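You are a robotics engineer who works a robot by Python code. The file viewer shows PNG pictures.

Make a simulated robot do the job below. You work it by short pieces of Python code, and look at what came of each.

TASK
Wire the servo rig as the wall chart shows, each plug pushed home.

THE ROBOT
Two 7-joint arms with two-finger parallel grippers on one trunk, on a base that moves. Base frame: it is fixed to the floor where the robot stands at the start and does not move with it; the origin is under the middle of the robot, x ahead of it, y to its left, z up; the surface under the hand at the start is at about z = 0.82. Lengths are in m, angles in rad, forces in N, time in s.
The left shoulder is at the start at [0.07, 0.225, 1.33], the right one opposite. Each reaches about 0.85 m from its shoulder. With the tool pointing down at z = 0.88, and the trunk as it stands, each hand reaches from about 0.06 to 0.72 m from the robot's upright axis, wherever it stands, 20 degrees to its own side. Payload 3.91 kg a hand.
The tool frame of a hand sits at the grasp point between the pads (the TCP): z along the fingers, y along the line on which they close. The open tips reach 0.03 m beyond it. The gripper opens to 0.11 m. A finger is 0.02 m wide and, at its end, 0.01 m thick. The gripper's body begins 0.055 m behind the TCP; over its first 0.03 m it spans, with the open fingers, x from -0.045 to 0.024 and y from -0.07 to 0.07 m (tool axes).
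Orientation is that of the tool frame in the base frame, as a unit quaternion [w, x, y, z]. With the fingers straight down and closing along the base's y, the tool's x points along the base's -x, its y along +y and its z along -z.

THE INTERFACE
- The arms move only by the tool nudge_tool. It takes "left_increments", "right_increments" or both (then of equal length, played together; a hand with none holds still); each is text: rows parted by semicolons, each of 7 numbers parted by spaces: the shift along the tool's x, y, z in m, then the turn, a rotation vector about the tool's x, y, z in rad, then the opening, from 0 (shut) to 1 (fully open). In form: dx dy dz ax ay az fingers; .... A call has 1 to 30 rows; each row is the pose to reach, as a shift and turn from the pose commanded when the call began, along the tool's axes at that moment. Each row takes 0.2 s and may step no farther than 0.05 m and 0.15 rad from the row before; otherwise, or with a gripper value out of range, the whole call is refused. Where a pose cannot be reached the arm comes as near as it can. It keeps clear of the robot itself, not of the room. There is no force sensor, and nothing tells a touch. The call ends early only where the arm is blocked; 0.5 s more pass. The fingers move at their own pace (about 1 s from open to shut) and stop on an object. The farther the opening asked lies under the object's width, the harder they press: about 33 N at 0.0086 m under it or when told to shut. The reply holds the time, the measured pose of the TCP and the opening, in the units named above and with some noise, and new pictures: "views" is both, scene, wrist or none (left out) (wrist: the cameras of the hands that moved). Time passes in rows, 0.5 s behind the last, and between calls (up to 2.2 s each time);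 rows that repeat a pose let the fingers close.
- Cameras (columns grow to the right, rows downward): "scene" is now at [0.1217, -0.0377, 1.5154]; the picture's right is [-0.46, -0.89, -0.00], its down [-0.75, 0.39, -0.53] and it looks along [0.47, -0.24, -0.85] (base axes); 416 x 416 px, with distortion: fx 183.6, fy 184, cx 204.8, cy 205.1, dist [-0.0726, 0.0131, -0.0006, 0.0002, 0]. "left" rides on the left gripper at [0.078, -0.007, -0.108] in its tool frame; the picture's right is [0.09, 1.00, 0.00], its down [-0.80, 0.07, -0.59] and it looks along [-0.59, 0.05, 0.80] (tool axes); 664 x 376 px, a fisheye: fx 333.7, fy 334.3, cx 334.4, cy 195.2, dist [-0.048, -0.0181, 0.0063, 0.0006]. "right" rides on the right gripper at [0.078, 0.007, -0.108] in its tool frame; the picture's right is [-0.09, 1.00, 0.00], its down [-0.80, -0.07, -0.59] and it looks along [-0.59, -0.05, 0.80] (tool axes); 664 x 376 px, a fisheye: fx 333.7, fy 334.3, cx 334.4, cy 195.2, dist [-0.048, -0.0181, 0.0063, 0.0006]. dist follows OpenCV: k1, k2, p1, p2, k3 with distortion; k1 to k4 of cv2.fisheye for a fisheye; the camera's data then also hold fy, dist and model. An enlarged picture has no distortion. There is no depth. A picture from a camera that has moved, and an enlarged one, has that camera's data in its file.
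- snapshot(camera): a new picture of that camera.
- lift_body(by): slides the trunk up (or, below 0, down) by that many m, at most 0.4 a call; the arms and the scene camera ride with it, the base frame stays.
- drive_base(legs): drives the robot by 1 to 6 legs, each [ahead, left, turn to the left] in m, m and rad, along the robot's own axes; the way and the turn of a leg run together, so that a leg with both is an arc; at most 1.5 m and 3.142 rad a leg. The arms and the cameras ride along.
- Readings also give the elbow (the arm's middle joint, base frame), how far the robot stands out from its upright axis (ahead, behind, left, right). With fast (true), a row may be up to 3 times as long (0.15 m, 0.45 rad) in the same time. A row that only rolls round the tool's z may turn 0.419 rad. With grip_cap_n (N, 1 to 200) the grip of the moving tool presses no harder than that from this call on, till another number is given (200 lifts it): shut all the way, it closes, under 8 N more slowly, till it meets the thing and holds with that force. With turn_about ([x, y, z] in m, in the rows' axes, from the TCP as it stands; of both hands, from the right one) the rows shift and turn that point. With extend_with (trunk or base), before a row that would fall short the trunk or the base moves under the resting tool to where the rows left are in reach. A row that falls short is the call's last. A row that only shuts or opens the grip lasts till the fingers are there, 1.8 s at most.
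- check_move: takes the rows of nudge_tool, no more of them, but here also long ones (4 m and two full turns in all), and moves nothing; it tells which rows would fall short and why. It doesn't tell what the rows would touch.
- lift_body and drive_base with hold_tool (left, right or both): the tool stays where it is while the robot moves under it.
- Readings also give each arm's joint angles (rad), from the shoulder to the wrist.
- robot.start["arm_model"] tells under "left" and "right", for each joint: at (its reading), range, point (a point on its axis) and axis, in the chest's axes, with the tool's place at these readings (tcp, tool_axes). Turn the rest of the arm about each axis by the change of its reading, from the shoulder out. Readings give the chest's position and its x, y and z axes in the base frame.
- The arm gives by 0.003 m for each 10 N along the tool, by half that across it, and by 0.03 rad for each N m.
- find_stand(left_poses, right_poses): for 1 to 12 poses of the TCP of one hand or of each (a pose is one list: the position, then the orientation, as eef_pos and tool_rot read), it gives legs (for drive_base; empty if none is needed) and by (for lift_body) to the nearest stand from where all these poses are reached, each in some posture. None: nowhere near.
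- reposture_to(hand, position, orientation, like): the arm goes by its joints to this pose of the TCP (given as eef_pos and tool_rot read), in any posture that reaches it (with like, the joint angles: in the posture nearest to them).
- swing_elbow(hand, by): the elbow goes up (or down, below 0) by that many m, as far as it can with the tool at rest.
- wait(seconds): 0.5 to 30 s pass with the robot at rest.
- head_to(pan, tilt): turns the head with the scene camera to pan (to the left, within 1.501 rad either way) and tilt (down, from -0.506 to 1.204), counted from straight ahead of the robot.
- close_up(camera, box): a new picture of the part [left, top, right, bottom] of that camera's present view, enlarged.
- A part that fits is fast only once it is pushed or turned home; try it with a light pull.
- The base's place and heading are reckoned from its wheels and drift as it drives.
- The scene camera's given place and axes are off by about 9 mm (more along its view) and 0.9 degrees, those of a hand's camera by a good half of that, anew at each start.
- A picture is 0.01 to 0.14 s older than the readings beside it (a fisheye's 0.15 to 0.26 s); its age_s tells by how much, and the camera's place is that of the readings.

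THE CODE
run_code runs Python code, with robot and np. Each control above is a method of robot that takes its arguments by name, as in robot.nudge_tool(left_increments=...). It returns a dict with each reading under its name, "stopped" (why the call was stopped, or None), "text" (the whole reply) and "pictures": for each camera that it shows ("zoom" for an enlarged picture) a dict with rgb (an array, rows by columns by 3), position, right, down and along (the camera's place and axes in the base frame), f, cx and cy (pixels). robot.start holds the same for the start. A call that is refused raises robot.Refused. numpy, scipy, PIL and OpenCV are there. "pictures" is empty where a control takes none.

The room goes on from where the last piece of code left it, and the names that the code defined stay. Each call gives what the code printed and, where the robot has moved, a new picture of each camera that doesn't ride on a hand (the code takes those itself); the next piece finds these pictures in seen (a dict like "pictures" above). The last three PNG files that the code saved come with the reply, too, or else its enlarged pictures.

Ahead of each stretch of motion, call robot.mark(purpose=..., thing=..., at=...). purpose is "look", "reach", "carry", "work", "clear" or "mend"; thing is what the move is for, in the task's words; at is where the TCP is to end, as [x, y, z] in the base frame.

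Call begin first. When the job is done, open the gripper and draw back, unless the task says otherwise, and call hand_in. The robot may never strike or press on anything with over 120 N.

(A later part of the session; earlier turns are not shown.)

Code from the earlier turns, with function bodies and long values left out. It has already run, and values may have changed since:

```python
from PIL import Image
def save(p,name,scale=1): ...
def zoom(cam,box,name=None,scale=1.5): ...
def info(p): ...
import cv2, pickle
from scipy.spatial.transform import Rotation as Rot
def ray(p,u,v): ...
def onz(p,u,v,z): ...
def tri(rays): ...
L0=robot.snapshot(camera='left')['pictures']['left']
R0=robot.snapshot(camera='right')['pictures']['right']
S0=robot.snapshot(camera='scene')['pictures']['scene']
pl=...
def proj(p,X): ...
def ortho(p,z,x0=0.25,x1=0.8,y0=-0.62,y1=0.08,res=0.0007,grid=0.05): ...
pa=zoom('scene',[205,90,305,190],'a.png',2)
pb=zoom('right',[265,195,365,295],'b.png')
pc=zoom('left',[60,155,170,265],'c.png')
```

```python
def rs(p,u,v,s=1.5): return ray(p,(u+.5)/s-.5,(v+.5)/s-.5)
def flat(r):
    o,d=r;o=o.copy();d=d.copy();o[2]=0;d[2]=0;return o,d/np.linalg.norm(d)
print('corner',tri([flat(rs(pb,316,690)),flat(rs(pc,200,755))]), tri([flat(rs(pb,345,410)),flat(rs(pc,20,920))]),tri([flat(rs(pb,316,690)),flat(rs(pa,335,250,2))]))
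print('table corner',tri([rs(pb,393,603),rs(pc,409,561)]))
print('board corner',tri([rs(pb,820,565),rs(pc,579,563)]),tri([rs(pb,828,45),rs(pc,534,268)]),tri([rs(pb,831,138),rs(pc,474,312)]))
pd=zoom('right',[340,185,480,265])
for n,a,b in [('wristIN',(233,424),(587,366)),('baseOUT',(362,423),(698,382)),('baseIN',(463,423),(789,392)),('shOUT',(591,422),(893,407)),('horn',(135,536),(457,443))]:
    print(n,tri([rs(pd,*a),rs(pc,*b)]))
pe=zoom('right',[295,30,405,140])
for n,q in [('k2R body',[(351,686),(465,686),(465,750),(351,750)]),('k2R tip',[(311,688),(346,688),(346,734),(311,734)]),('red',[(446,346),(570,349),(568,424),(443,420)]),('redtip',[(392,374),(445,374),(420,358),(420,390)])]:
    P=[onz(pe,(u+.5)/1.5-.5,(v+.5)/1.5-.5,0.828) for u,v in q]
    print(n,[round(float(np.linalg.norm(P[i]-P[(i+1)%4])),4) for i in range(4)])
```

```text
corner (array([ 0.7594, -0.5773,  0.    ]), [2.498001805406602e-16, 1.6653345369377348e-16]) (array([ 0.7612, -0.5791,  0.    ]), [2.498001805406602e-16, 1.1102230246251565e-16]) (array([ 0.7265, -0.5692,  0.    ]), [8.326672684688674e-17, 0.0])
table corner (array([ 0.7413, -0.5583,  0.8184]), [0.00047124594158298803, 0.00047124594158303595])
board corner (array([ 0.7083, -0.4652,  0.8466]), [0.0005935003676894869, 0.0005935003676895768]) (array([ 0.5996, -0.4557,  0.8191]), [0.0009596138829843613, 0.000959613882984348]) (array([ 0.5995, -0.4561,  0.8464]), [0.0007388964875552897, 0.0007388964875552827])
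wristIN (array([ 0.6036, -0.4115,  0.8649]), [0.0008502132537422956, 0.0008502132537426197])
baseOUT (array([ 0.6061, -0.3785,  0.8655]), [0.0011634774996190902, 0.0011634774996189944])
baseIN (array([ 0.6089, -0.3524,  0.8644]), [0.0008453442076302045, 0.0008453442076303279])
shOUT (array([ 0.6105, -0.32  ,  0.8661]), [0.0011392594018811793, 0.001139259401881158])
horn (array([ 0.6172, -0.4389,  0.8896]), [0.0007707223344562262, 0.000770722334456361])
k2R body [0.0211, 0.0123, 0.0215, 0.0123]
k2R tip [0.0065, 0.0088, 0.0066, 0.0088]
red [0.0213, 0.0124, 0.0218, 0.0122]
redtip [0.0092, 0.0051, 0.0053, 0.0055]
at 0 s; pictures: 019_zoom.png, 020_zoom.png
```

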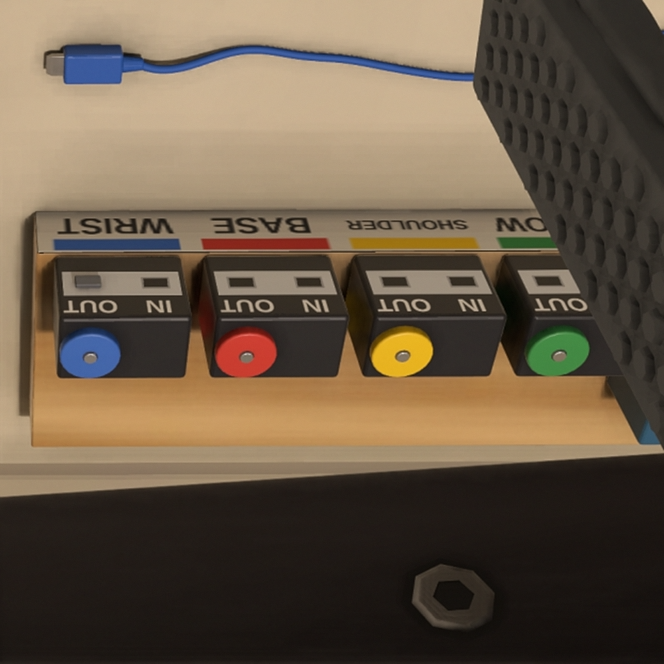

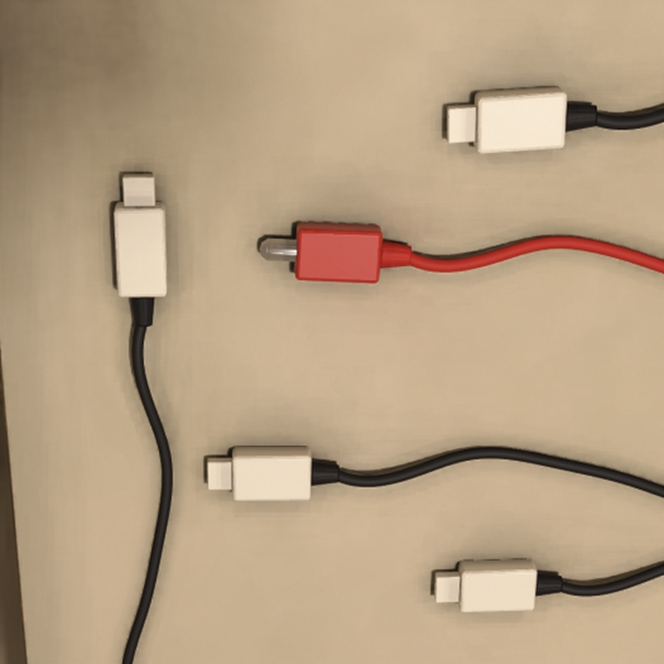

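```python
AM=robot.start['arm_model']
def fk(h,q,chest=np.zeros(3),CR=np.eye(3)):
    m=AM[h];R=np.eye(3);t=np.zeros(3);pts=[];axs=[]
    for i in range(7):
        a=np.array(m['axis'][i]);a=a/np.linalg.norm(a);p=np.array(m['point'][i])
        pts.append(R@p+t);axs.append(R@a)
        Ri=Rot.from_rotvec(a*(q[i]-m['at'][i])).as_matrix()
        t=R@(p-Ri@p)+t;R=R@Ri
    tcp=R@np.array(m['tcp'])+t;T=R@np.array(m['tool_axes']).T
    return CR@tcp+chest,CR@T,np.array(pts)@CR.T+chest,np.array(axs)@CR.T
for h in ['left','right']:
    x,T,P,A=fk(h,robot.start[h+'_joint angles'],np.array(robot.start['chest position']),np.array(robot.start['chest axes']).T)
    print(x,robot.start[h+'_eef_pos'],P[3],robot.start[h+'_elbow'])
r=robot.check_move(right_increments='-0.26 0.05 0.28 0 0 0.08 0.3');print(r['text']);print(r.keys())
r=robot.check_move(left_increments='-0.2 -0.05 0.28 0 0 -1.5 0.3');print(r['text'])
r=robot.check_move(left_increments='-0.2 -0.05 0.28 0 0 1.5 0.3');print(r['text'])
# gripper plate width from the left camera
for u,v in [(170,470),(840,490),(205,385),(815,418),(155,440),(828,435),(335,215),(680,243)]:
    o,d=rs(L0,u,v); Rt=np.diag([-1,1,-1.]); ot=np.array([0.078,-0.007,-0.108]); dt=Rt.T@d
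    print((u,v),ot+dt*(0.024-ot[0])/dt[0], ot+dt*(0.03-ot[2])/dt[2])
pa=zoom('scene',[275,70,395,190],'a.png',2)
pb=zoom('scene',[100,120,200,230],'b.png',2)
pb=zoom('scene',[130,215,290,320],'c.png',2)
```

```text
[ 0.3696 -0.0405  1.1506] [0.3737, -0.0423, 1.1467] [0.3421 0.246  1.4562] [0.34, 0.2455, 1.4541]
[ 0.3156 -0.4545  1.1827] [0.3201, -0.4567, 1.1797] [ 0.0415 -0.4078  1.5682] [0.0421, -0.4074, 1.568]
right hand would fall short: row 1 (row 1: joint 1, 2 at its end (1 is at the shoulder); short by 0.066 m and 0.017 rad; another posture of the arm reaches the last pose; with extend_with the robot looks for a place from which the rows are in reach)
dict_keys(['stopped', 'text', 'right hand would fall short', 'pictures'])
left hand would fall short: row 1 (row 1: the arm would meet the robot's body; short by 0.057 m and 0.244 rad; no clear posture reaches the last pose from here; it does with the base 0.1 m ahead and 0.0 to the left; it does with the tool turned by [-0.192, -0.175, 0.0] rad about the base axes; with extend_with the robot looks for a place from which the rows are in reach)
left hand would fall short: row 1 (row 1: the arm would meet the robot's body; short by 0.272 m and 1.169 rad; no clear posture reaches the last pose from here; it does with the base 0.1 m ahead and 0.0 to the left; it does with the tool turned by [-0.175, -0.192, 0.0] rad about the base axes; with extend_with the robot looks for a place from which the rows are in reach)
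(170, 470) [ 0.024  -0.0477 -0.0801] [-0.1896 -0.2085  0.03  ]
(840, 490) [ 0.024   0.0506 -0.0797] [-0.1855  0.274   0.03  ]
(205, 385) [ 0.024  -0.0484 -0.0636] [-0.0897 -0.1355  0.03  ]
(815, 418) [ 0.024   0.0521 -0.0642] [-0.0923  0.1793  0.03  ]
(155, 440) [ 0.024  -0.0527 -0.0759] [-0.1542 -0.2033  0.03  ]
(828, 435) [ 0.024   0.0533 -0.0683] [-0.1097  0.2027  0.03  ]
(335, 215) [ 0.024  -0.0411 -0.0079] [ 0.0035 -0.0541  0.03  ]
(680, 243) [ 0.024   0.0411 -0.0087] [0.0029 0.0599 0.03  ]
at 0 s; pictures: scene, a.png, b.png, c.png
```

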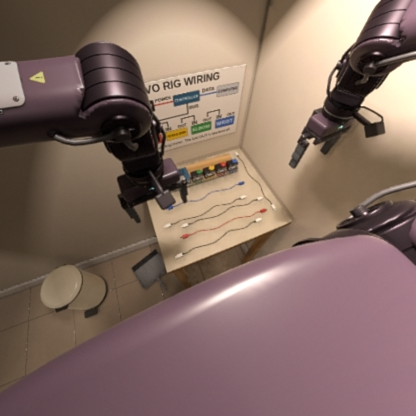

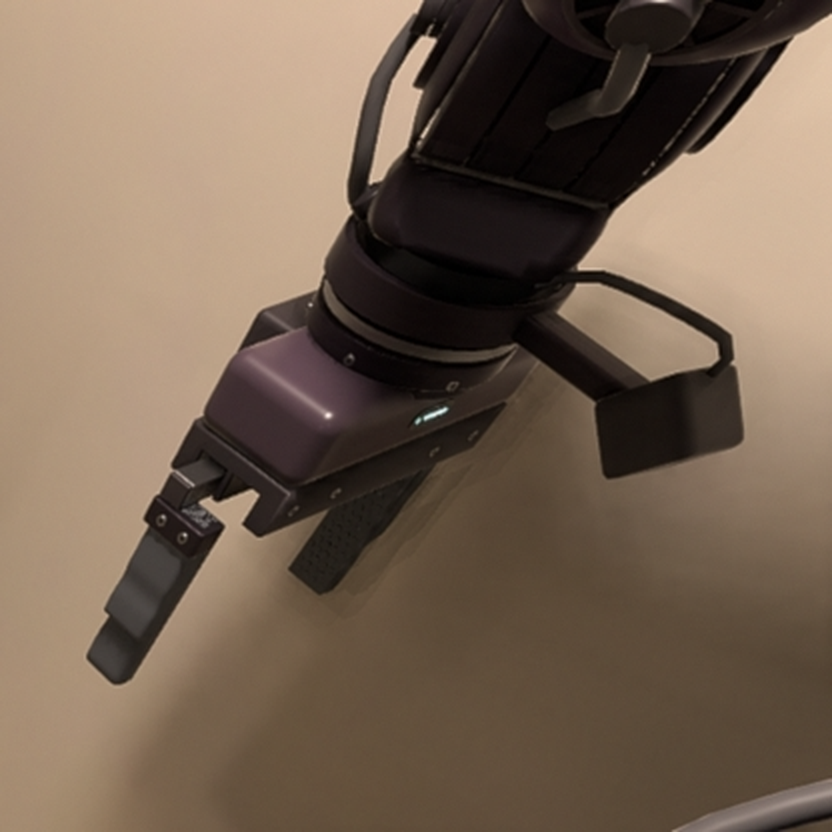

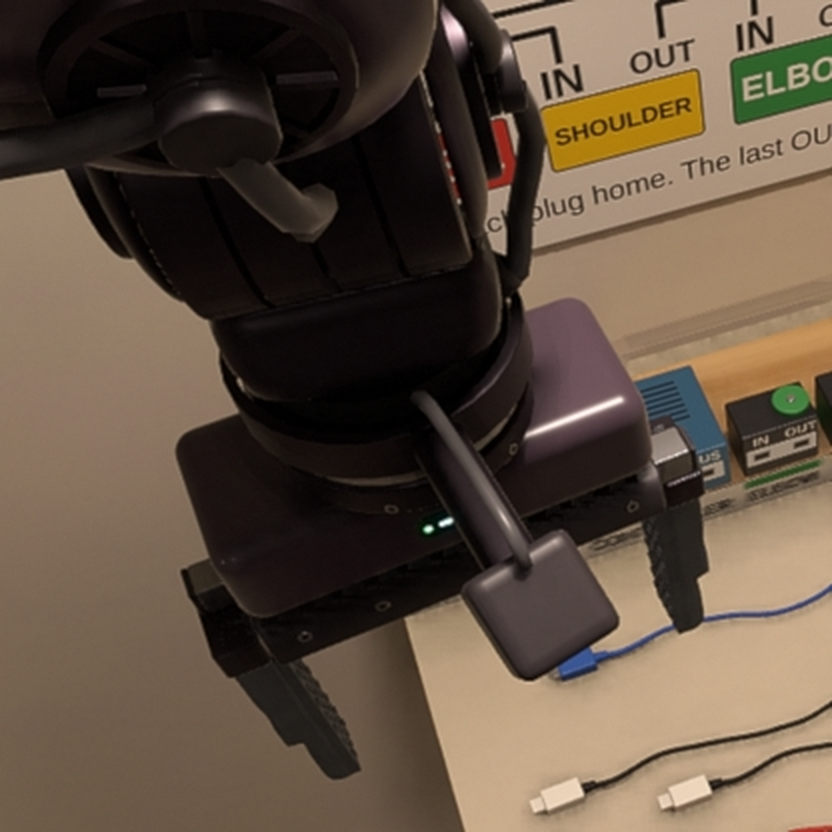

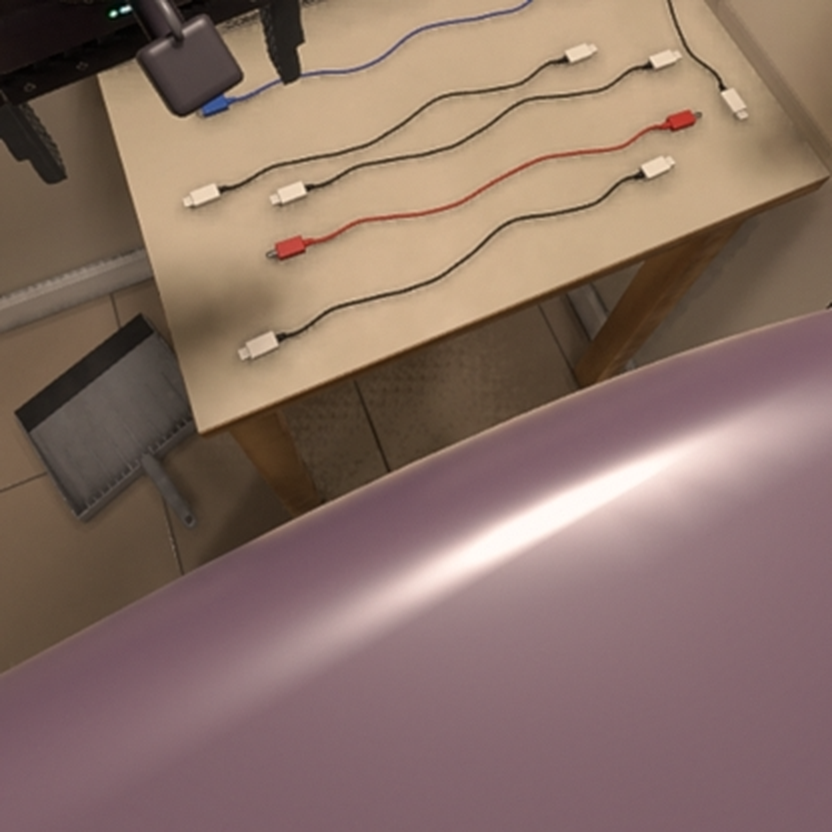

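```python
from scipy.optimize import least_squares
print('dustpan',[rs(pb,u,v,2)[0]+rs(pb,u,v,2)[1]*(0.02-rs(pb,u,v,2)[0][2])/rs(pb,u,v,2)[1][2] for u,v in [(190,522),(82,518),(18,412),(143,317)]])
TH=np.radians(-4.8); U=np.array([np.cos(TH),np.sin(TH),0]); V=np.array([-np.sin(TH),np.cos(TH),0]); Z=np.array([0,0,1.])
CORNER=np.array([0.76,-0.578,0])
def walld(P): return (np.array(P)-CORNER)@V
def Rdown(yaw,pitch=0,roll=0):
    # yaw: direction in which the held plug points (tool -x)
    return Rot.from_euler('z',yaw).as_matrix()@Rot.from_euler('y',pitch).as_matrix()@Rot.from_euler('x',roll).as_matrix()@np.diag([-1,1,-1.])
def _rod(a,t):
    K=np.array([[0,-a[2],a[1]],[a[2],0,-a[0]],[-a[1],a[0],0]]);return np.eye(3)+np.sin(t)*K+(1-np.cos(t))*K@K
_M={h:(np.array(AM[h]['axis'])/np.linalg.norm(AM[h]['axis'],axis=1)[:,None],np.array(AM[h]['point']),np.array(AM[h]['at']),np.array(AM[h]['tcp']),Rot.from_matrix(np.array(AM[h]['tool_axes']).T).as_matrix()) for h in AM}
def fk(h,q,chest=np.zeros(3),CR=np.eye(3)):
    ax,pt,at,tcp,TA=_M[h];R=np.eye(3);t=np.zeros(3);P=np.zeros((7,3));A=np.zeros((7,3))
    for i in range(7):
        P[i]=R@pt[i]+t;A[i]=R@ax[i];Ri=_rod(ax[i],q[i]-at[i]);t=R@(pt[i]-Ri@pt[i])+t;R=R@Ri
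    return CR@(R@tcp+t)+chest,CR@R@TA,P@CR.T+chest,A@CR.T
LIM=np.array(AM['left']['range'])
def ik(h,q,x,T,chest,CR,it=60):
    q=np.array(q,float)
    for _ in range(it):
        p,R,P,A=fk(h,q,chest,CR)
        e=np.r_[x-p,0.3*Rot.from_matrix(T@R.T).as_rotvec()]
        if np.linalg.norm(e)<1e-4: break
        J=np.vstack([np.cross(A,p-P).T,0.3*A.T])
        for k in range(3):
            dq=J.T@np.linalg.solve(J@J.T+1e-4*np.eye(6),e)
            bad=((q<=LIM[:,0]+1e-6)&(dq<0))|((q>=LIM[:,1]-1e-6)&(dq>0))
            if not bad.any(): break
            J[:,bad]=0
        m=np.abs(dq).max()
        if m>0.4: dq*=0.4/m
        q=np.clip(q+dq,LIM[:,0],LIM[:,1])
    return q,np.linalg.norm(e),P
def sols(h,x,T,chest,CR,n=40,seed=0):
    rng=np.random.default_rng(seed);out=[]
    for i in range(n):
        q,e,P=ik(h,rng.uniform(LIM[:,0],LIM[:,1]),x,T,chest,CR)
        if e<3e-4: out.append((q,P))
    return out
ch=np.array([0.003,-0.002,1.33])
for name,x,yaw in [('wristIN',[0.585,-0.41,0.89],TH),('bus',[0.605,-0.195,0.89],TH),('k2R',[0.418,-0.457,0.85],TH-np.pi/2)]:
    print(name)
    for q,P in sorted(sols('right',np.array(x),Rdown(yaw),ch,np.eye(3)),key=lambda s:s[1][3][2]):
        print(np.round(q,2),'elbow',np.round(P[3],2),'wall',round(walld(P[3]),3))
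```

```text
dustpan [array([0.4125, 0.1452, 0.02  ]), array([0.4921, 0.2863, 0.02  ]), array([0.6872, 0.3294, 0.02  ]), array([0.742 , 0.1024, 0.02  ])]
wristIN
[ 0.58  0.19  0.29  0.97  0.02 -1.58 -0.28] elbow [ 0.25 -0.29  1.1 ] wall 0.246
[ 0.58  0.2   0.3   0.97 -0.13 -1.58 -0.15] elbow [ 0.25 -0.29  1.1 ] wall 0.243
[ 0.7   0.35  0.24  0.73 -0.97 -1.45  0.64] elbow [ 0.26 -0.33  1.13] wall 0.203
[ 1.05  0.55 -0.81  0.43 -1.32 -0.58  1.28] elbow [ 0.3  -0.37  1.21] wall 0.17
[ 1.14  0.07  1.15  0.43  1.32 -0.57 -1.81] elbow [ 0.34 -0.26  1.21] wall 0.279
[ 1.39  0.09  2.11  0.65  1.1   0.29 -2.34] elbow [ 0.36 -0.27  1.27] wall 0.275
[ 1.49  0.11  2.36  0.77  0.92  0.47 -2.56] elbow [ 0.36 -0.27  1.29] wall 0.271
[ 1.51  0.56 -2.41  0.81 -0.83  0.52  2.13] elbow [ 0.33 -0.37  1.3 ] wall 0.169
[ 1.56  0.54 -2.56  0.85 -0.71  0.58  2.25] elbow [ 0.33 -0.37  1.31] wall 0.173
[ 1.56  0.15  2.57  0.85  0.71  0.58 -2.77] elbow [ 0.36 -0.28  1.31] wall 0.262
[ 1.56  0.15  2.57  0.86  0.71  0.58 -2.77] elbow [ 0.36 -0.28  1.31] wall 0.262
bus
[ 0.59 -0.    0.02  1.   -0.46 -1.59  0.53] elbow [ 0.25 -0.22  1.09] wall 0.31
[ 0.6  -0.07 -0.12  0.97  0.6  -1.58 -0.38] elbow [ 0.26 -0.2   1.1 ] wall 0.334
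[ 0.83  0.15 -0.22  0.67 -1.24 -1.29  1.36] elbow [ 0.3  -0.26  1.14] wall 0.274
[ 1.11  0.26 -1.09  0.58 -1.35 -0.52  1.8 ] elbow [ 0.34 -0.29  1.21] wall 0.256
[ 1.16 -0.37  1.29  0.6   1.32 -0.31 -1.62] elbow [ 0.33 -0.13  1.22] wall 0.408
[ 1.45  0.25 -2.15  0.81 -1.03  0.31  2.34] elbow [ 0.36 -0.28  1.29] wall 0.262
[ 1.57  0.19 -2.48  0.92 -0.77  0.5   2.6 ] elbow [ 0.37 -0.27  1.32] wall 0.275
[ 1.59 -0.29  2.53  0.94  0.73  0.52 -2.37] elbow [ 0.36 -0.15  1.32] wall 0.392
[ 1.6  -0.28  2.57  0.95  0.7   0.53 -2.4 ] elbow [ 0.36 -0.15  1.32] wall 0.39
[ 1.6  -0.28  2.57  0.95  0.7   0.53 -2.4 ] elbow [ 0.36 -0.15  1.32] wall 0.39
k2R
[ 0.11  0.07  0.58  1.51  0.   -1.64  1.07] elbow [ 0.12 -0.26  1.04] wall 0.266
[ 0.12  0.07  0.66  1.49 -0.34 -1.64  1.33] elbow [ 0.12 -0.26  1.04] wall 0.266
[ 0.26  0.18  0.8   1.27 -1.41 -1.63  2.26] elbow [ 0.16 -0.29  1.05] wall 0.233
[ 0.28  0.17  0.33  1.25  1.45 -1.63 -0.16] elbow [ 0.17 -0.28  1.05] wall 0.247
[ 0.2   0.84 -0.12  1.25 -1.44 -0.71  2.99] elbow [ 0.13 -0.45  1.14] wall 0.078
[ 0.2   0.84 -0.13  1.26 -1.44 -0.71  2.99] elbow [ 0.13 -0.45  1.14] wall 0.078
[ 0.21  0.86 -0.16  1.26 -1.43 -0.68  3.  ] elbow [ 0.13 -0.45  1.14] wall 0.074
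[ 1.11 -0.17  1.69  1.32  1.26 -0.38 -1.03] elbow [ 0.34 -0.19  1.2 ] wall 0.347
[ 1.25 -0.13  1.9   1.35  1.15 -0.23 -1.14] elbow [ 0.35 -0.2   1.23] wall 0.338
[ 0.68  1.17 -1.1   1.35 -1.14 -0.22 -3.  ] elbow [ 0.16 -0.49  1.23] wall 0.034
[ 0.68  1.17 -1.11  1.35 -1.14 -0.22 -3.  ] elbow [ 0.16 -0.49  1.23] wall 0.034
[ 1.37 -0.08  2.08  1.38  1.03 -0.1  -1.25] elbow [ 0.36 -0.22  1.26] wall 0.324
[ 1.67  1.04 -2.57  1.45 -0.67  0.15 -2.6 ] elbow [ 0.23 -0.48  1.33] wall 0.055
[ 1.66  0.18  2.54  1.47  0.6   0.18 -1.61] elbow [ 0.36 -0.29  1.34] wall 0.255
[ 1.67  0.18  2.54  1.47  0.59  0.18 -1.61] elbow [ 0.36 -0.29  1.34] wall 0.254
[ 1.68  0.2   2.56  1.47  0.57  0.19 -1.63] elbow [ 0.36 -0.29  1.35] wall 0.25
[ 1.68  0.2   2.56  1.47  0.57  0.19 -1.63] elbow [ 0.36 -0.29  1.35] wall 0.249
at 0 s; pictures: none, as the robot has not moved
```

```python
robot.mark(purpose='look',thing='floor to the left of the base',at=[0.3201,-0.4567,1.1797])
r=robot.head_to(pan=1.3,tilt=1.1);print(r['text'])
save(r['pictures']['scene'],'a.png',2);info(r['pictures']['scene'])
Sx=r['pictures']['scene']
print(proj(Sx,[[0,0.27,0],[0,0.45,0],[0.3,0.45,0],[-0.25,0.45,0],[0.3,0.27,0]])*2)
for c in ['left','right']:
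    info(robot.snapshot(camera=c)['pictures'][c])
```

```text
time: 2.2
left_eef_pos: [0.3737, -0.0422, 1.1468]
left_tool_rot: [-0.002, 0.0, 1.0, 0.001]
left_finger_gap: 0.1103
left_joint angles: [2.011, 0.136, -1.719, 1.85, -1.363, 0.393, -2.99]
left_elbow: [0.34, 0.2455, 1.4541]
right_eef_pos: [0.3201, -0.4564, 1.1797]
right_tool_rot: [-0.002, 0.0, 1.0, 0.001]
right_finger_gap: 0.1099
right_joint angles: [0.192, 2.517, -0.468, 2.166, -0.855, 0.656, 2.087]
right_elbow: [0.0421, -0.4074, 1.568]
trunk travel left (down, up): [-0.825, 0.115]
robot x, y, heading: [0.0029, -0.0015, 0.002]
stands out: [0.419, 0.265, 0.304, 0.526]
chest position: [0.0035, -0.0024, 1.3308]
chest axes: [[1.0, 0.0, -0.003], [0.0, 1.0, 0.0018], [0.003, -0.0018, 1.0]]
head pan, tilt: [1.299, 1.098]
{'position': [0.0731, 0.0638, 1.5096], 'right': [0.9632, -0.2687, -0.0034], 'down': [-0.2406, -0.8567, -0.4562], 'along': [0.1197, 0.4403, -0.8899], 'f': 183.6, 'cx': 204.8, 'cy': 205.1, 'fy': 184.0, 'dist': [-0.0726, 0.0131, -0.0006, 0.0002, 0.0], 'model': 'radial', 'age_s': 0.048} (416, 416, 3)
[[378.856  545.4281]
 [368.5866 501.4732]
 [438.0859 482.3736]
 [308.7938 517.5399]
 [451.5435 524.4188]]
{'position': [0.2966, -0.0497, 1.2575], 'right': [-0.0869, 0.9962, 0.0036], 'down': [0.8038, 0.0679, 0.591], 'along': [0.5885, 0.0542, -0.8066], 'f': 333.7, 'cx': 334.4, 'cy': 195.2, 'fy': 334.3, 'dist': [-0.048, -0.0181, 0.0063, 0.0006], 'model': 'fisheye', 'age_s': 0.161} (376, 664, 3)
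{'position': [0.2418, -0.4496, 1.2886], 'right': [0.0884, 0.9961, 0.0025], 'down': [0.8026, -0.0727, 0.5919], 'along': [0.5898, -0.0503, -0.8059], 'f': 333.7, 'cx': 334.4, 'cy': 195.2, 'fy': 334.3, 'dist': [-0.048, -0.0181, 0.0063, 0.0006], 'model': 'fisheye', 'age_s': 0.184} (376, 664, 3)
at 2 s; pictures: scene, a.png
```

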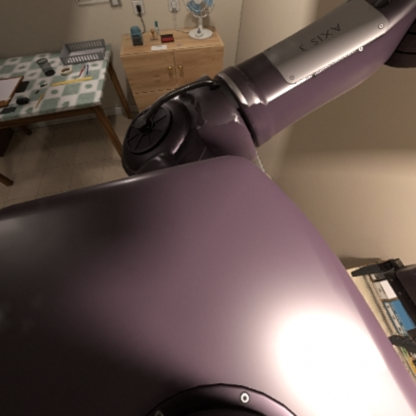

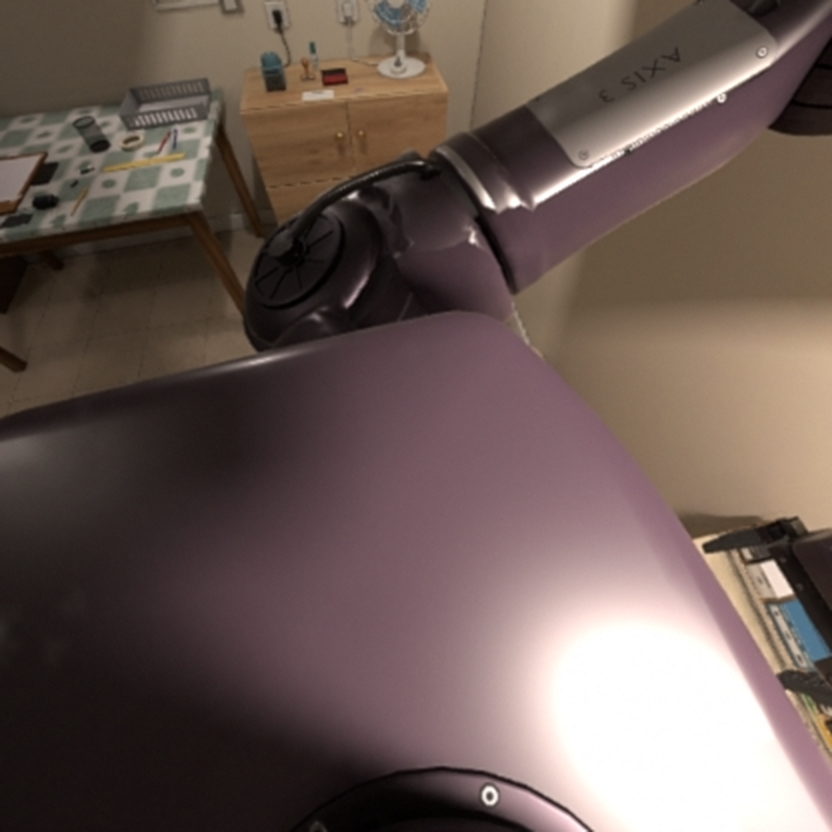

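```python
ch=np.array([0.04,0.138,1.33]);I3=np.eye(3)
qnom=np.array([0.4,0.2,0.3,1.3,0,-1.6,0])
tg=[('bluL',[0.557,-0.082,0.85],TH+np.pi/2),('bluR',[0.529,-0.431,0.85],TH-np.pi/2),('supply',[0.62,-0.025,0.89],TH),('wristIN',[0.585,-0.41,0.89],TH),('k2R',[0.418,-0.457,0.85],TH-np.pi/2),('k1L',[0.345,-0.035,0.85],TH+np.pi/2),('k1Lup',[0.345,-0.035,0.93],TH+np.pi/2),('k1R',[0.333,-0.388,0.85],TH-np.pi/2),('k4N',[0.354,-0.485,0.85],TH-np.pi+0.01),('k4N+',[0.354,-0.485,0.85],TH+np.pi-0.01)]
for dz in [0,-0.06]:
  for n,x,yaw in tg:
    q0=qnom.copy();q0[6]=-(yaw-TH)*0.9
    q,e,P=ik('right',q0,np.array(x),Rdown(yaw),ch+[0,0,dz],I3)
    print(dz,n,np.round(q,2),round(e,4),np.round(P[3],2),round(walld(P[3]),3))
qs=np.array(r['right_joint angles'])
qt,e,P=ik('right',np.array([0.5,0.1,0.1,1.4,0,-1.7,-1.3]),np.array([0.53,-0.12,0.98]),Rdown(TH+np.pi/2),ch,I3);print(qt,e)
for s in np.linspace(0,1,11):
    x,T,P,A=fk('right',qs+(qt-qs)*s,ch,I3)
    print(round(s,1),np.round(x,2),np.round(T[:,2],2),'wall: elbow %.3f w5 %.3f w6 %.3f tcp %.3f'%(walld(P[3]),walld(P[4]),walld(P[5]),walld(x)))
```

```text
0 bluL [ 0.24 -0.    0.01  1.37 -0.08 -1.61 -1.42] 0.0 [ 0.2  -0.08  1.04] 0.445
0 bluR [ 0.49  0.4   0.59  0.83 -0.15 -1.46  1.11] 0.0 [ 0.25 -0.21  1.1 ] 0.323
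0 supply [ 0.48 -0.06 -0.11  1.16  0.05 -1.64  0.16] 0.0 [ 0.26 -0.07  1.07] 0.469
0 wristIN [ 0.66  0.42  0.46  0.72 -0.19 -1.49 -0.34] 0.0 [ 0.29 -0.22  1.13] 0.321
0 k2R [ 0.23  0.29  0.87  1.2  -0.23 -1.57  0.97] 0.0 [ 0.18 -0.18  1.06] 0.344
0 k1L [-0.46  0.07 -0.16  2.05 -0.1  -1.59 -1.22] 0.0 [-0.01 -0.1   1.05] 0.408
0 k1Lup [-0.44  0.02 -0.13  2.26 -0.15 -1.82 -1.22] 0.0 [-0.   -0.09  1.05] 0.424
0 k1R [ 0.01 -0.01  0.98  1.65 -0.22 -1.65  0.88] 0.0 [ 0.12 -0.1   1.03] 0.425
0 k4N [ 0.16  0.27  1.03  1.28 -0.19 -1.59  2.35] 0.0 [ 0.16 -0.18  1.05] 0.346
0 k4N+ [ 0.16  0.45  1.07  1.07 -1.17 -1.5  -3.  ] 0.0 [ 0.16 -0.23  1.07] 0.295
-0.06 bluL [ 0.25 -0.01  0.02  1.52 -0.09 -1.78 -1.42] 0.0001 [ 0.2  -0.08  0.99] 0.448
-0.06 bluR [ 0.48  0.37  0.63  1.03 -0.17 -1.64  1.11] 0.0001 [ 0.25 -0.21  1.04] 0.329
-0.06 supply [ 0.5  -0.05 -0.11  1.3   0.05 -1.8   0.16] 0.0 [ 0.27 -0.07  1.02] 0.468
-0.06 wristIN [ 0.65  0.4   0.5   0.91 -0.22 -1.67 -0.33] 0.0 [ 0.29 -0.21  1.07] 0.326
-0.06 k2R [ 0.26  0.27  0.9   1.36 -0.22 -1.74  0.95] 0.0 [ 0.19 -0.18  1.  ] 0.348
-0.06 k1L [-0.45  0.03 -0.13  2.21 -0.14 -1.76 -1.21] 0.0 [-0.01 -0.09  0.99] 0.42
-0.06 k1Lup [-0.37  0.07 -0.19  2.38  0.   -2.01 -1.28] 0.0012 [ 0.02 -0.1   0.98] 0.411
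-0.06 k1R [ 0.05 -0.01  1.    1.8  -0.2  -1.82  0.85] 0.0 [ 0.13 -0.1   0.97] 0.426
-0.06 k4N [ 0.19  0.26  1.04  1.43 -0.18 -1.76  2.33] 0.0 [ 0.17 -0.18  0.99] 0.347
-0.06 k4N+ [ 0.4   0.37  1.34  1.17 -1.41 -1.89 -2.99] 0.0 [ 0.22 -0.21  1.02] 0.32
[ 0.2327 -0.0245  0.1365  1.7531 -0.1325 -1.987  -1.4929] 2.906826686145598e-06
0.0 [ 0.35 -0.31  1.18] [ 0. -0. -1.] wall: elbow 0.253 w5 0.267 w6 0.229 tcp 0.229
0.1 [ 0.43 -0.3   1.16] [ 0.26  0.04 -0.96] wall: elbow 0.201 w5 0.260 w6 0.242 tcp 0.254
0.2 [ 0.51 -0.27  1.15] [ 0.52  0.09 -0.85] wall: elbow 0.163 w5 0.258 w6 0.261 tcp 0.286
0.3 [ 0.57 -0.25  1.16] [ 0.73  0.09 -0.68] wall: elbow 0.143 w5 0.261 w6 0.281 tcp 0.310
0.4 [ 0.62 -0.25  1.18] [ 0.86  0.02 -0.51] wall: elbow 0.141 w5 0.268 w6 0.302 tcp 0.319
0.5 [ 0.64 -0.26  1.18] [ 0.91 -0.13 -0.4 ] wall: elbow 0.158 w5 0.279 w6 0.322 tcp 0.312
0.6 [ 0.65 -0.27  1.17] [ 0.86 -0.3  -0.4 ] wall: elbow 0.192 w5 0.295 w6 0.340 tcp 0.298
0.7 [ 0.64 -0.27  1.13] [ 0.74 -0.41 -0.53] wall: elbow 0.242 w5 0.318 w6 0.359 tcp 0.292
0.8 [ 0.62 -0.26  1.07] [ 0.54 -0.41 -0.73] wall: elbow 0.304 w5 0.348 w6 0.379 tcp 0.310
0.9 [ 0.58 -0.2   1.02] [ 0.29 -0.26 -0.92] wall: elbow 0.374 w5 0.386 w6 0.404 tcp 0.359
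1.0 [ 0.53 -0.12  0.98] [ 0.  0. -1.] wall: elbow 0.449 w5 0.432 w6 0.437 tcp 0.437
at 2 s; pictures: none, as the robot has not moved
```

```python
ch=np.array([0.043,0.118,1.33])
TL=Rdown(TH-np.pi/2+0.15,pitch=-np.radians(33))
xL=np.array([0.55,0.27,1.12])-TL@np.array([0.078,-0.007,-0.108]);print(xL)
qs=np.array(r['left_joint angles'])
SS=sorted(sols('left',xL,TL,ch,I3,60),key=lambda s:np.linalg.norm(s[0]-qs))
for q,P in SS[::2]: print(np.round(q,2),'elbow',np.round(P[3],2),round(np.linalg.norm(q-qs),2))
```

```text
[0.5652 0.1465 1.0719]
[ 1.29  0.59 -1.28  1.55 -1.22  0.09  0.97] elbow [0.36 0.5  1.26] 4.1
[ 1.09  0.51 -0.97  1.5  -1.42 -0.09  0.87] elbow [0.35 0.48 1.22] 4.1
[ 1.06  0.49 -0.91  1.49 -1.46 -0.13  0.86] elbow [0.35 0.47 1.21] 4.11
[ 1.51  0.62 -1.6   1.59 -1.01  0.24  1.08] elbow [0.36 0.5  1.31] 4.16
[ 1.74  0.6  -1.94  1.64 -0.75  0.36  1.23] elbow [0.36 0.5  1.37] 4.31
[ 1.96  0.5  -2.27  1.67 -0.45  0.45  1.41] elbow [0.36 0.48 1.42] 4.55
[ 2.09  0.39 -2.49  1.69 -0.19  0.49  1.57] elbow [0.36 0.45 1.46] 4.78
at 2 s; pictures: none, as the robot has not moved
```

```python
def quat(T):
    x,y,z,w=Rot.from_matrix(T).as_quat();return [float(w),float(x),float(y),float(z)]
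def mat(q): return Rot.from_quat([q[1],q[2],q[3],q[0]]).as_matrix()
robot.mark(purpose='reach',thing='stand from which the right arm reaches the leads and the rig',at=[0.36,-0.337,1.18])
r=robot.drive_base(legs=[[0.04,0.12,0]]);print(r['text'])
if r['stopped'] is None:
    robot.mark(purpose='clear',thing='left hand out of the way of the chart and the leads',at=xL.round(3).tolist())
    r=robot.reposture_to(hand='left',position=xL.tolist(),orientation=quat(TL),like=[1.51,0.62,-1.6,1.59,-1.01,0.24,1.08]);print(r['text'])
    robot.mark(purpose='look',thing='wall chart and rig',at=[0.36,-0.337,1.18])
    r=robot.head_to(pan=-0.6,tilt=0.95)
    save(robot.snapshot(camera='left')['pictures']['left'],'a.png',1.5)
```

```text
time: 4.1
left_eef_pos: [0.4156, 0.0776, 1.1474]
left_tool_rot: [-0.003, 0.0, 1.0, 0.0]
left_finger_gap: 0.1103
left_joint angles: [2.011, 0.134, -1.719, 1.848, -1.363, 0.393, -2.99]
left_elbow: [0.3848, 0.3642, 1.4571]
right_eef_pos: [0.3606, -0.3352, 1.1808]
right_tool_rot: [-0.002, 0.0, 1.0, 0.001]
right_finger_gap: 0.1099
right_joint angles: [0.192, 2.517, -0.469, 2.166, -0.855, 0.656, 2.086]
right_elbow: [0.0809, -0.2876, 1.5672]
trunk travel left (down, up): [-0.825, 0.115]
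robot x, y, heading: [0.0419, 0.121, 0.002]
stands out: [0.419, 0.265, 0.305, 0.525]
chest position: [0.0467, 0.1171, 1.3299]
chest axes: [[1.0, -0.0006, -0.0035], [0.0006, 1.0, 0.0003], [0.0035, -0.0003, 1.0]]
head pan, tilt: [1.299, 1.098]
time: 9.2
left_eef_pos: [0.5656, 0.1452, 1.0715]
left_tool_rot: [0.208, 0.655, 0.7, -0.192]
left_finger_gap: 0.1103
left_joint angles: [1.477, 0.642, -1.541, 1.62, -1.045, 0.206, 1.075]
left_elbow: [0.3622, 0.5068, 1.3081]
right_eef_pos: [0.3604, -0.3371, 1.1786]
right_tool_rot: [-0.002, 0.0, 1.0, 0.001]
right_finger_gap: 0.1099
right_joint angles: [0.194, 2.517, -0.471, 2.164, -0.853, 0.656, 2.084]
right_elbow: [0.0809, -0.2876, 1.5672]
trunk travel left (down, up): [-0.825, 0.115]
robot x, y, heading: [0.0418, 0.1207, 0.001]
stands out: [0.595, 0.265, 0.455, 0.526]
chest position: [0.0455, 0.1173, 1.3305]
chest axes: [[1.0, -0.001, -0.0034], [0.001, 1.0, 0.0009], [0.0034, -0.0009, 1.0]]
head pan, tilt: [1.299, 1.098]
at 11 s; pictures: scene, a.png
```

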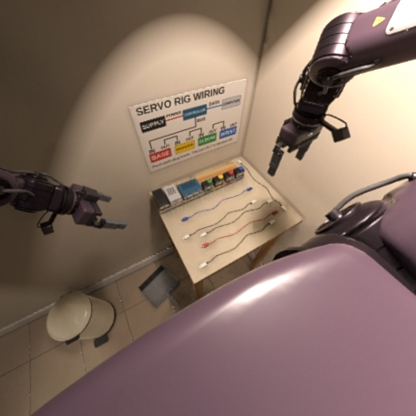

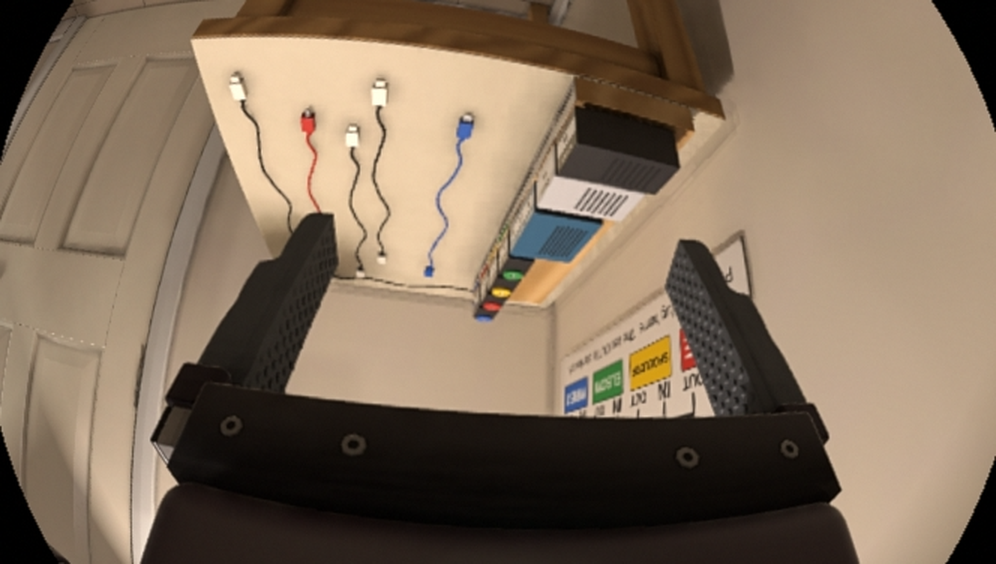

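```python
pa=zoom('scene',[125,70,255,180],'a.png',2)
pb=zoom('left',[305,110,375,215],'b.png',1.5);info(pb)
R1=robot.snapshot(camera='right')['pictures']['right'];save(R1,'c.png',1.5);info(R1)
```

```text
{'position': [0.5528, 0.267, 1.1209], 'right': [0.9894, 0.1379, -0.0449], 'down': [0.0905, -0.3458, 0.934], 'along': [0.1133, -0.9282, -0.3545], 'f': 2058.5, 'cx': 295.9, 'cy': 541.6, 'age_s': 0.159} (664, 664, 3)
{'position': [0.283, -0.3298, 1.2889], 'right': [0.0903, 0.9959, 0.0034], 'down': [0.8022, -0.0747, 0.5924], 'along': [0.5902, -0.0508, -0.8056], 'f': 333.7, 'cx': 334.4, 'cy': 195.2, 'fy': 334.3, 'dist': [-0.048, -0.0181, 0.0063, 0.0006], 'model': 'fisheye', 'age_s': 0.181} (376, 664, 3)
at 11 s; pictures: a.png, b.png, c.png
```

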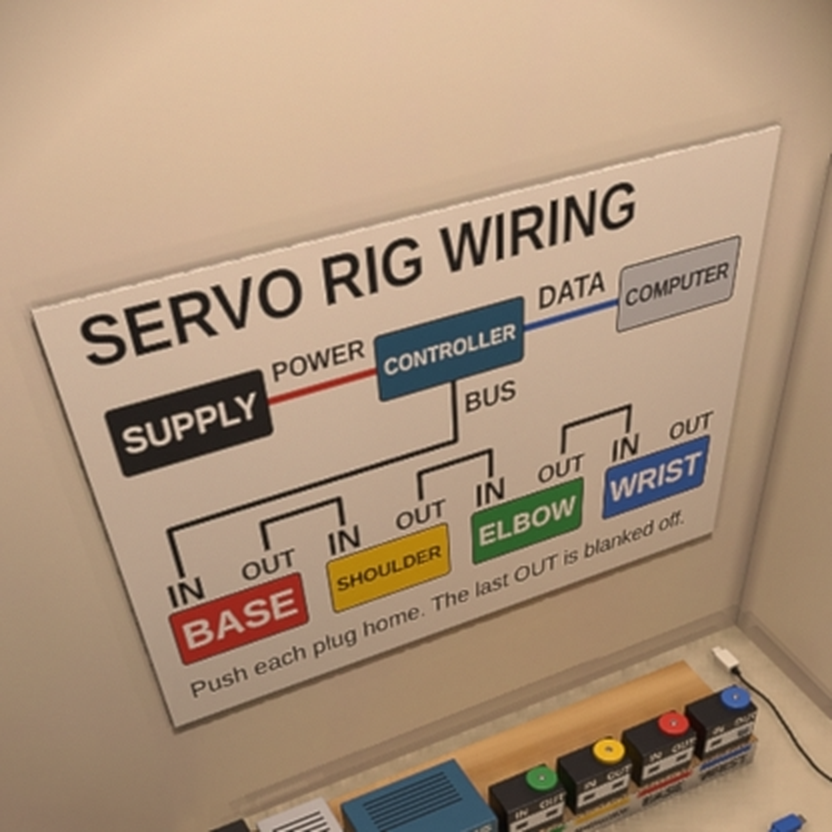

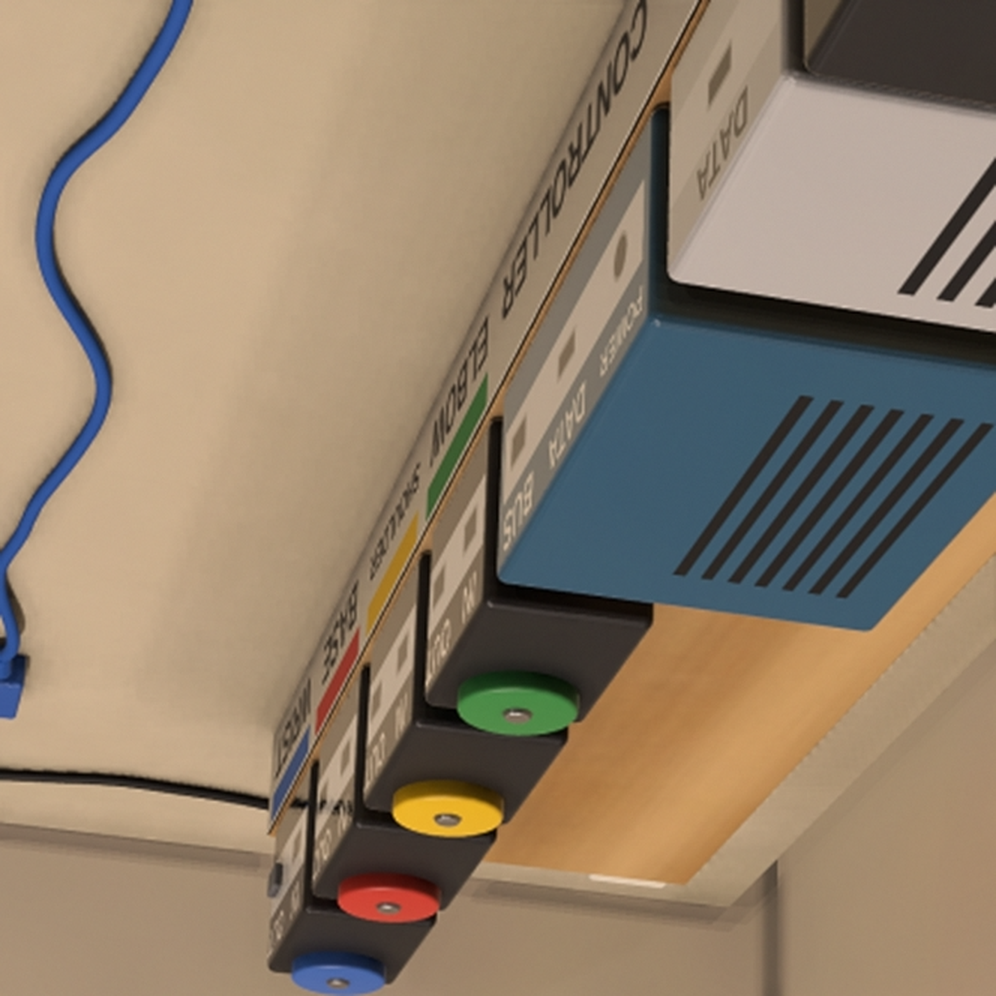

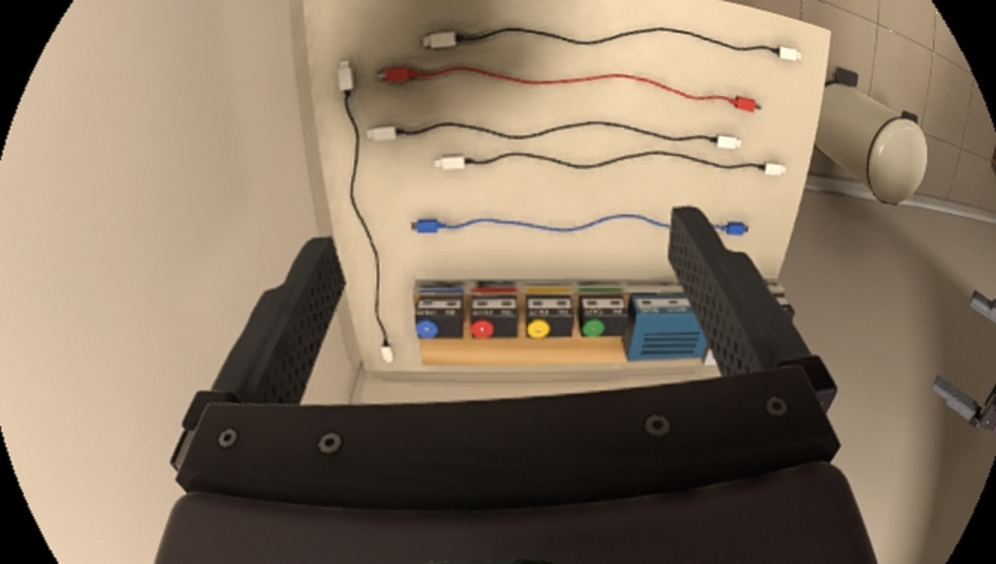

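```python
from scipy import ndimage as ndi
SN=['SUP','COMP','CPOW','CDATA','BUS','EI','EO','SI','SO','BI','BO','WI']
def snap(c): return robot.snapshot(camera=c)['pictures'][c]
def zoom_at(cam,full,X,half=55):
    u,v=proj(full,X)[0];H,W=full['rgb'].shape[:2]
    u=int(np.clip(round(u),half,W-half));v=int(np.clip(round(v),half,H-half))
    return zoom(cam,[u-half,v-half,u+half,v+half])
def rect(p,O,A,B,w,h,res):
    a=(np.arange(int(round(w/res)))-(round(w/res)-1)/2)*res;b=(np.arange(int(round(h/res)))-(round(h/res)-1)/2)*res
    aa,bb=np.meshgrid(a,b);P=np.array(O)+aa[...,None]*A+bb[...,None]*B
    uv=proj(p,P.reshape(-1,3)).reshape(aa.shape+(2,)).astype(np.float32)
    return cv2.remap(p['rgb'],uv[...,0],uv[...,1],cv2.INTER_CUBIC),P
W0=np.array([0.6036,-0.4115,0.865])
Lf=snap('left')
rows=[]
for cam,full in [('right',R1),('left',Lf)]:
    for off in [0.06,0.19,0.32]:
        O=W0+V*off;p=zoom_at(cam,full,O)
        im,P=rect(p,O,-V,-Z,0.17,0.03,0.00017);rows.append(im)
Image.fromarray(np.vstack(rows)).save('a.png')
```

```text
at 11 s; pictures: a.png
```

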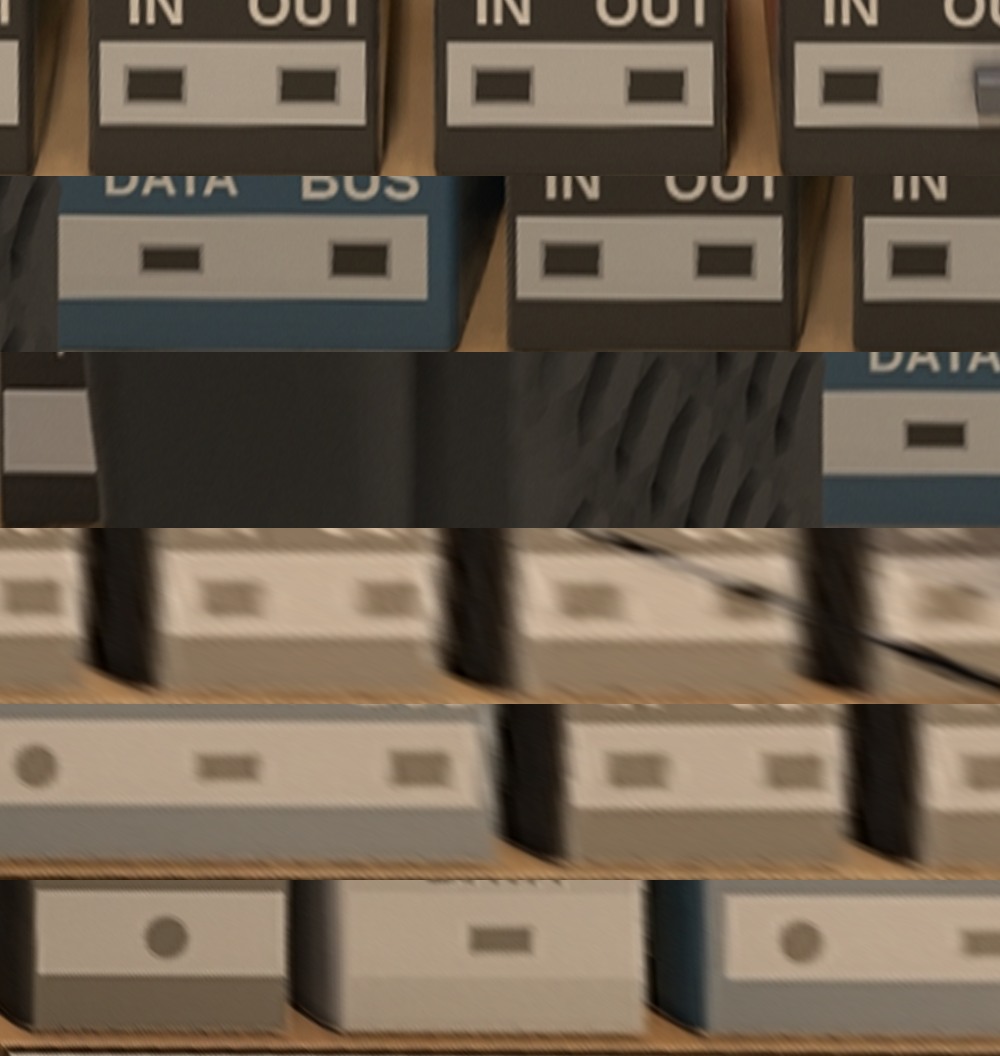

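```python
offs=dict(WI=0,BO=.033,BI=.059,SO=.092,SI=.118,EO=.151,EI=.177,BUS=.213,CDATA=.245,CPOW=.277,COMP=.327,SUP=.384)
PT={k:W0+V*o+Z*0.0005 for k,o in offs.items()}
for i,k in enumerate(['hW','hB','hS','hE']): PT[k]=np.array([0.6172,-0.4389,0.8896])+V*0.059*i
def camR(p): 
    M=np.array([p['right'],p['down'],p['along']]).T;u,s,vt=np.linalg.svd(M);return u@vt
def det_socket(p,X,k,search=0.004):
    res=0.0001;im,P=rect(p,X,-V,-Z,0.026,0.016,res)
    g=cv2.GaussianBlur(im.astype(np.float32).sum(2),(0,0),1.5)
    w,h={'SUP':(7,7),'CPOW':(7,7),'COMP':(10,4.2),'CDATA':(10,4.2)}.get(k,(9.8,5.4))
    tw,th=int((w+4)*10)//2*2+1,int((h+4)*10)//2*2+1
    yy,xx=np.mgrid[:th,:tw];yy=(yy-th//2)/10;xx=(xx-tw//2)/10
    t=1-((np.hypot(xx,yy)<w/2) if w==h else ((abs(xx)<w/2)&(abs(yy)<h/2))).astype(np.float32)
    t=cv2.GaussianBlur(t,(0,0),2)
    c=cv2.matchTemplate(g,t,cv2.TM_CCOEFF_NORMED);j,i=np.unravel_index(c.argmax(),c.shape)
    if not(0<j<c.shape[0]-1 and 0<i<c.shape[1]-1): return None,0,im
    di=0.5*(c[j,i-1]-c[j,i+1])/(c[j,i-1]-2*c[j,i]+c[j,i+1]);dj=0.5*(c[j-1,i]-c[j+1,i])/(c[j-1,i]-2*c[j,i]+c[j+1,i])
    u,v=i+di+tw//2,j+dj+th//2
    Q=P[0,0]-V*u*res-Z*v*res
    im=im.copy();cv2.drawMarker(im,(int(round(u)),int(round(v))),(0,255,0),0,14,1)
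    return Q,float(c.max()),im
def det_horn(p,X,k):
    res=0.0001;im,P=rect(p,X,-V,-U,0.026,0.016,res)
    f=im.astype(np.float32);sat=(f.max(2)-f.min(2))/(f.max(2)+8)
    ch_=f/(f.sum(2,keepdims=True)+10)
    ref={'hW':[.15,.25,.55],'hB':[.68,.15,.12],'hS':[.55,.38,.05],'hE':[.25,.48,.22]}[k]
    g=cv2.GaussianBlur(np.linalg.norm(ch_-ref,axis=2).astype(np.float32),(0,0),2)
    yy,xx=np.mgrid[-45:46,-45:46]/10;t=cv2.GaussianBlur((np.hypot(xx,yy)<2.2).astype(np.float32),(0,0),2)
    c=cv2.matchTemplate(g,t,cv2.TM_CCOEFF_NORMED);j,i=np.unravel_index(c.argmax(),c.shape)
    u,v=i+45,j+45;Q=P[0,0]-V*u*res-U*v*res
    im=im.copy();cv2.drawMarker(im,(int(u),int(v)),(0,255,0),0,14,1)
    return Q,float(c.max()),im
ST=[]  # stations
CORR={'left':np.zeros(6),'right':np.zeros(6)}
def apply(p,d):
    R=camR(p);q=dict(p);R2=R@Rot.from_rotvec(d[:3]).as_matrix()
    q['position']=np.array(p['position'])+R@d[3:];q['right'],q['down'],q['along']=R2.T;return q
def observe(cam,keys=None,thr=0.85,name=None,d=None,add=True):
    full=snap(cam);d=CORR[cam] if d is None else d;fc=apply(full,d);obs={};tiles=[];pics=[]
    for k in (keys or PT):
        X=PT[k];uv=proj(fc,X)[0]
        if not(8<uv[0]<656 and 8<uv[1]<290) or (X-fc['position'])@fc['along']<0.03: continue
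        p=None
        for q in pics:
            w=proj(q,[X+a*V*0.013+b*Z*0.008 for a in(-1,1) for b in(-1,1)])
            if w.min()>2 and w.max()<661: p=q;break
        if p is None: p=apply(zoom_at(cam,fc,X),d);pics.append(p)
        Q,s,im=(det_horn if k[0]=='h' else det_socket)(p,X,k)
        im=im.copy();cv2.putText(im,'%s %.2f'%(k,s),(2,14),0,0.5,(0,255,0) if s>thr else (255,0,0),1);tiles.append(im)
        if s>thr:
            c=camR(p).T@(Q-p['position']);obs[k]=c/np.linalg.norm(c)
    st=dict(cam=cam,R=camR(full),t=np.array(full['position']),obs=obs,full=full)
    if add: ST.append(st)
    if name and tiles:
        while len(tiles)%4: tiles.append(np.zeros_like(tiles[0]))
        Image.fromarray(np.vstack([np.hstack(tiles[i:i+4]) for i in range(0,len(tiles),4)])).save(name)
    return st
observe('right',name='a.png');observe('left',name='b.png');print([list(s['obs']) for s in ST])
```

```text
[['WI', 'BO', 'BI', 'SO', 'SI', 'EO', 'EI', 'BUS', 'CDATA', 'hW', 'hB', 'hS', 'hE'], []]
at 11 s; pictures: a.png, b.png
```

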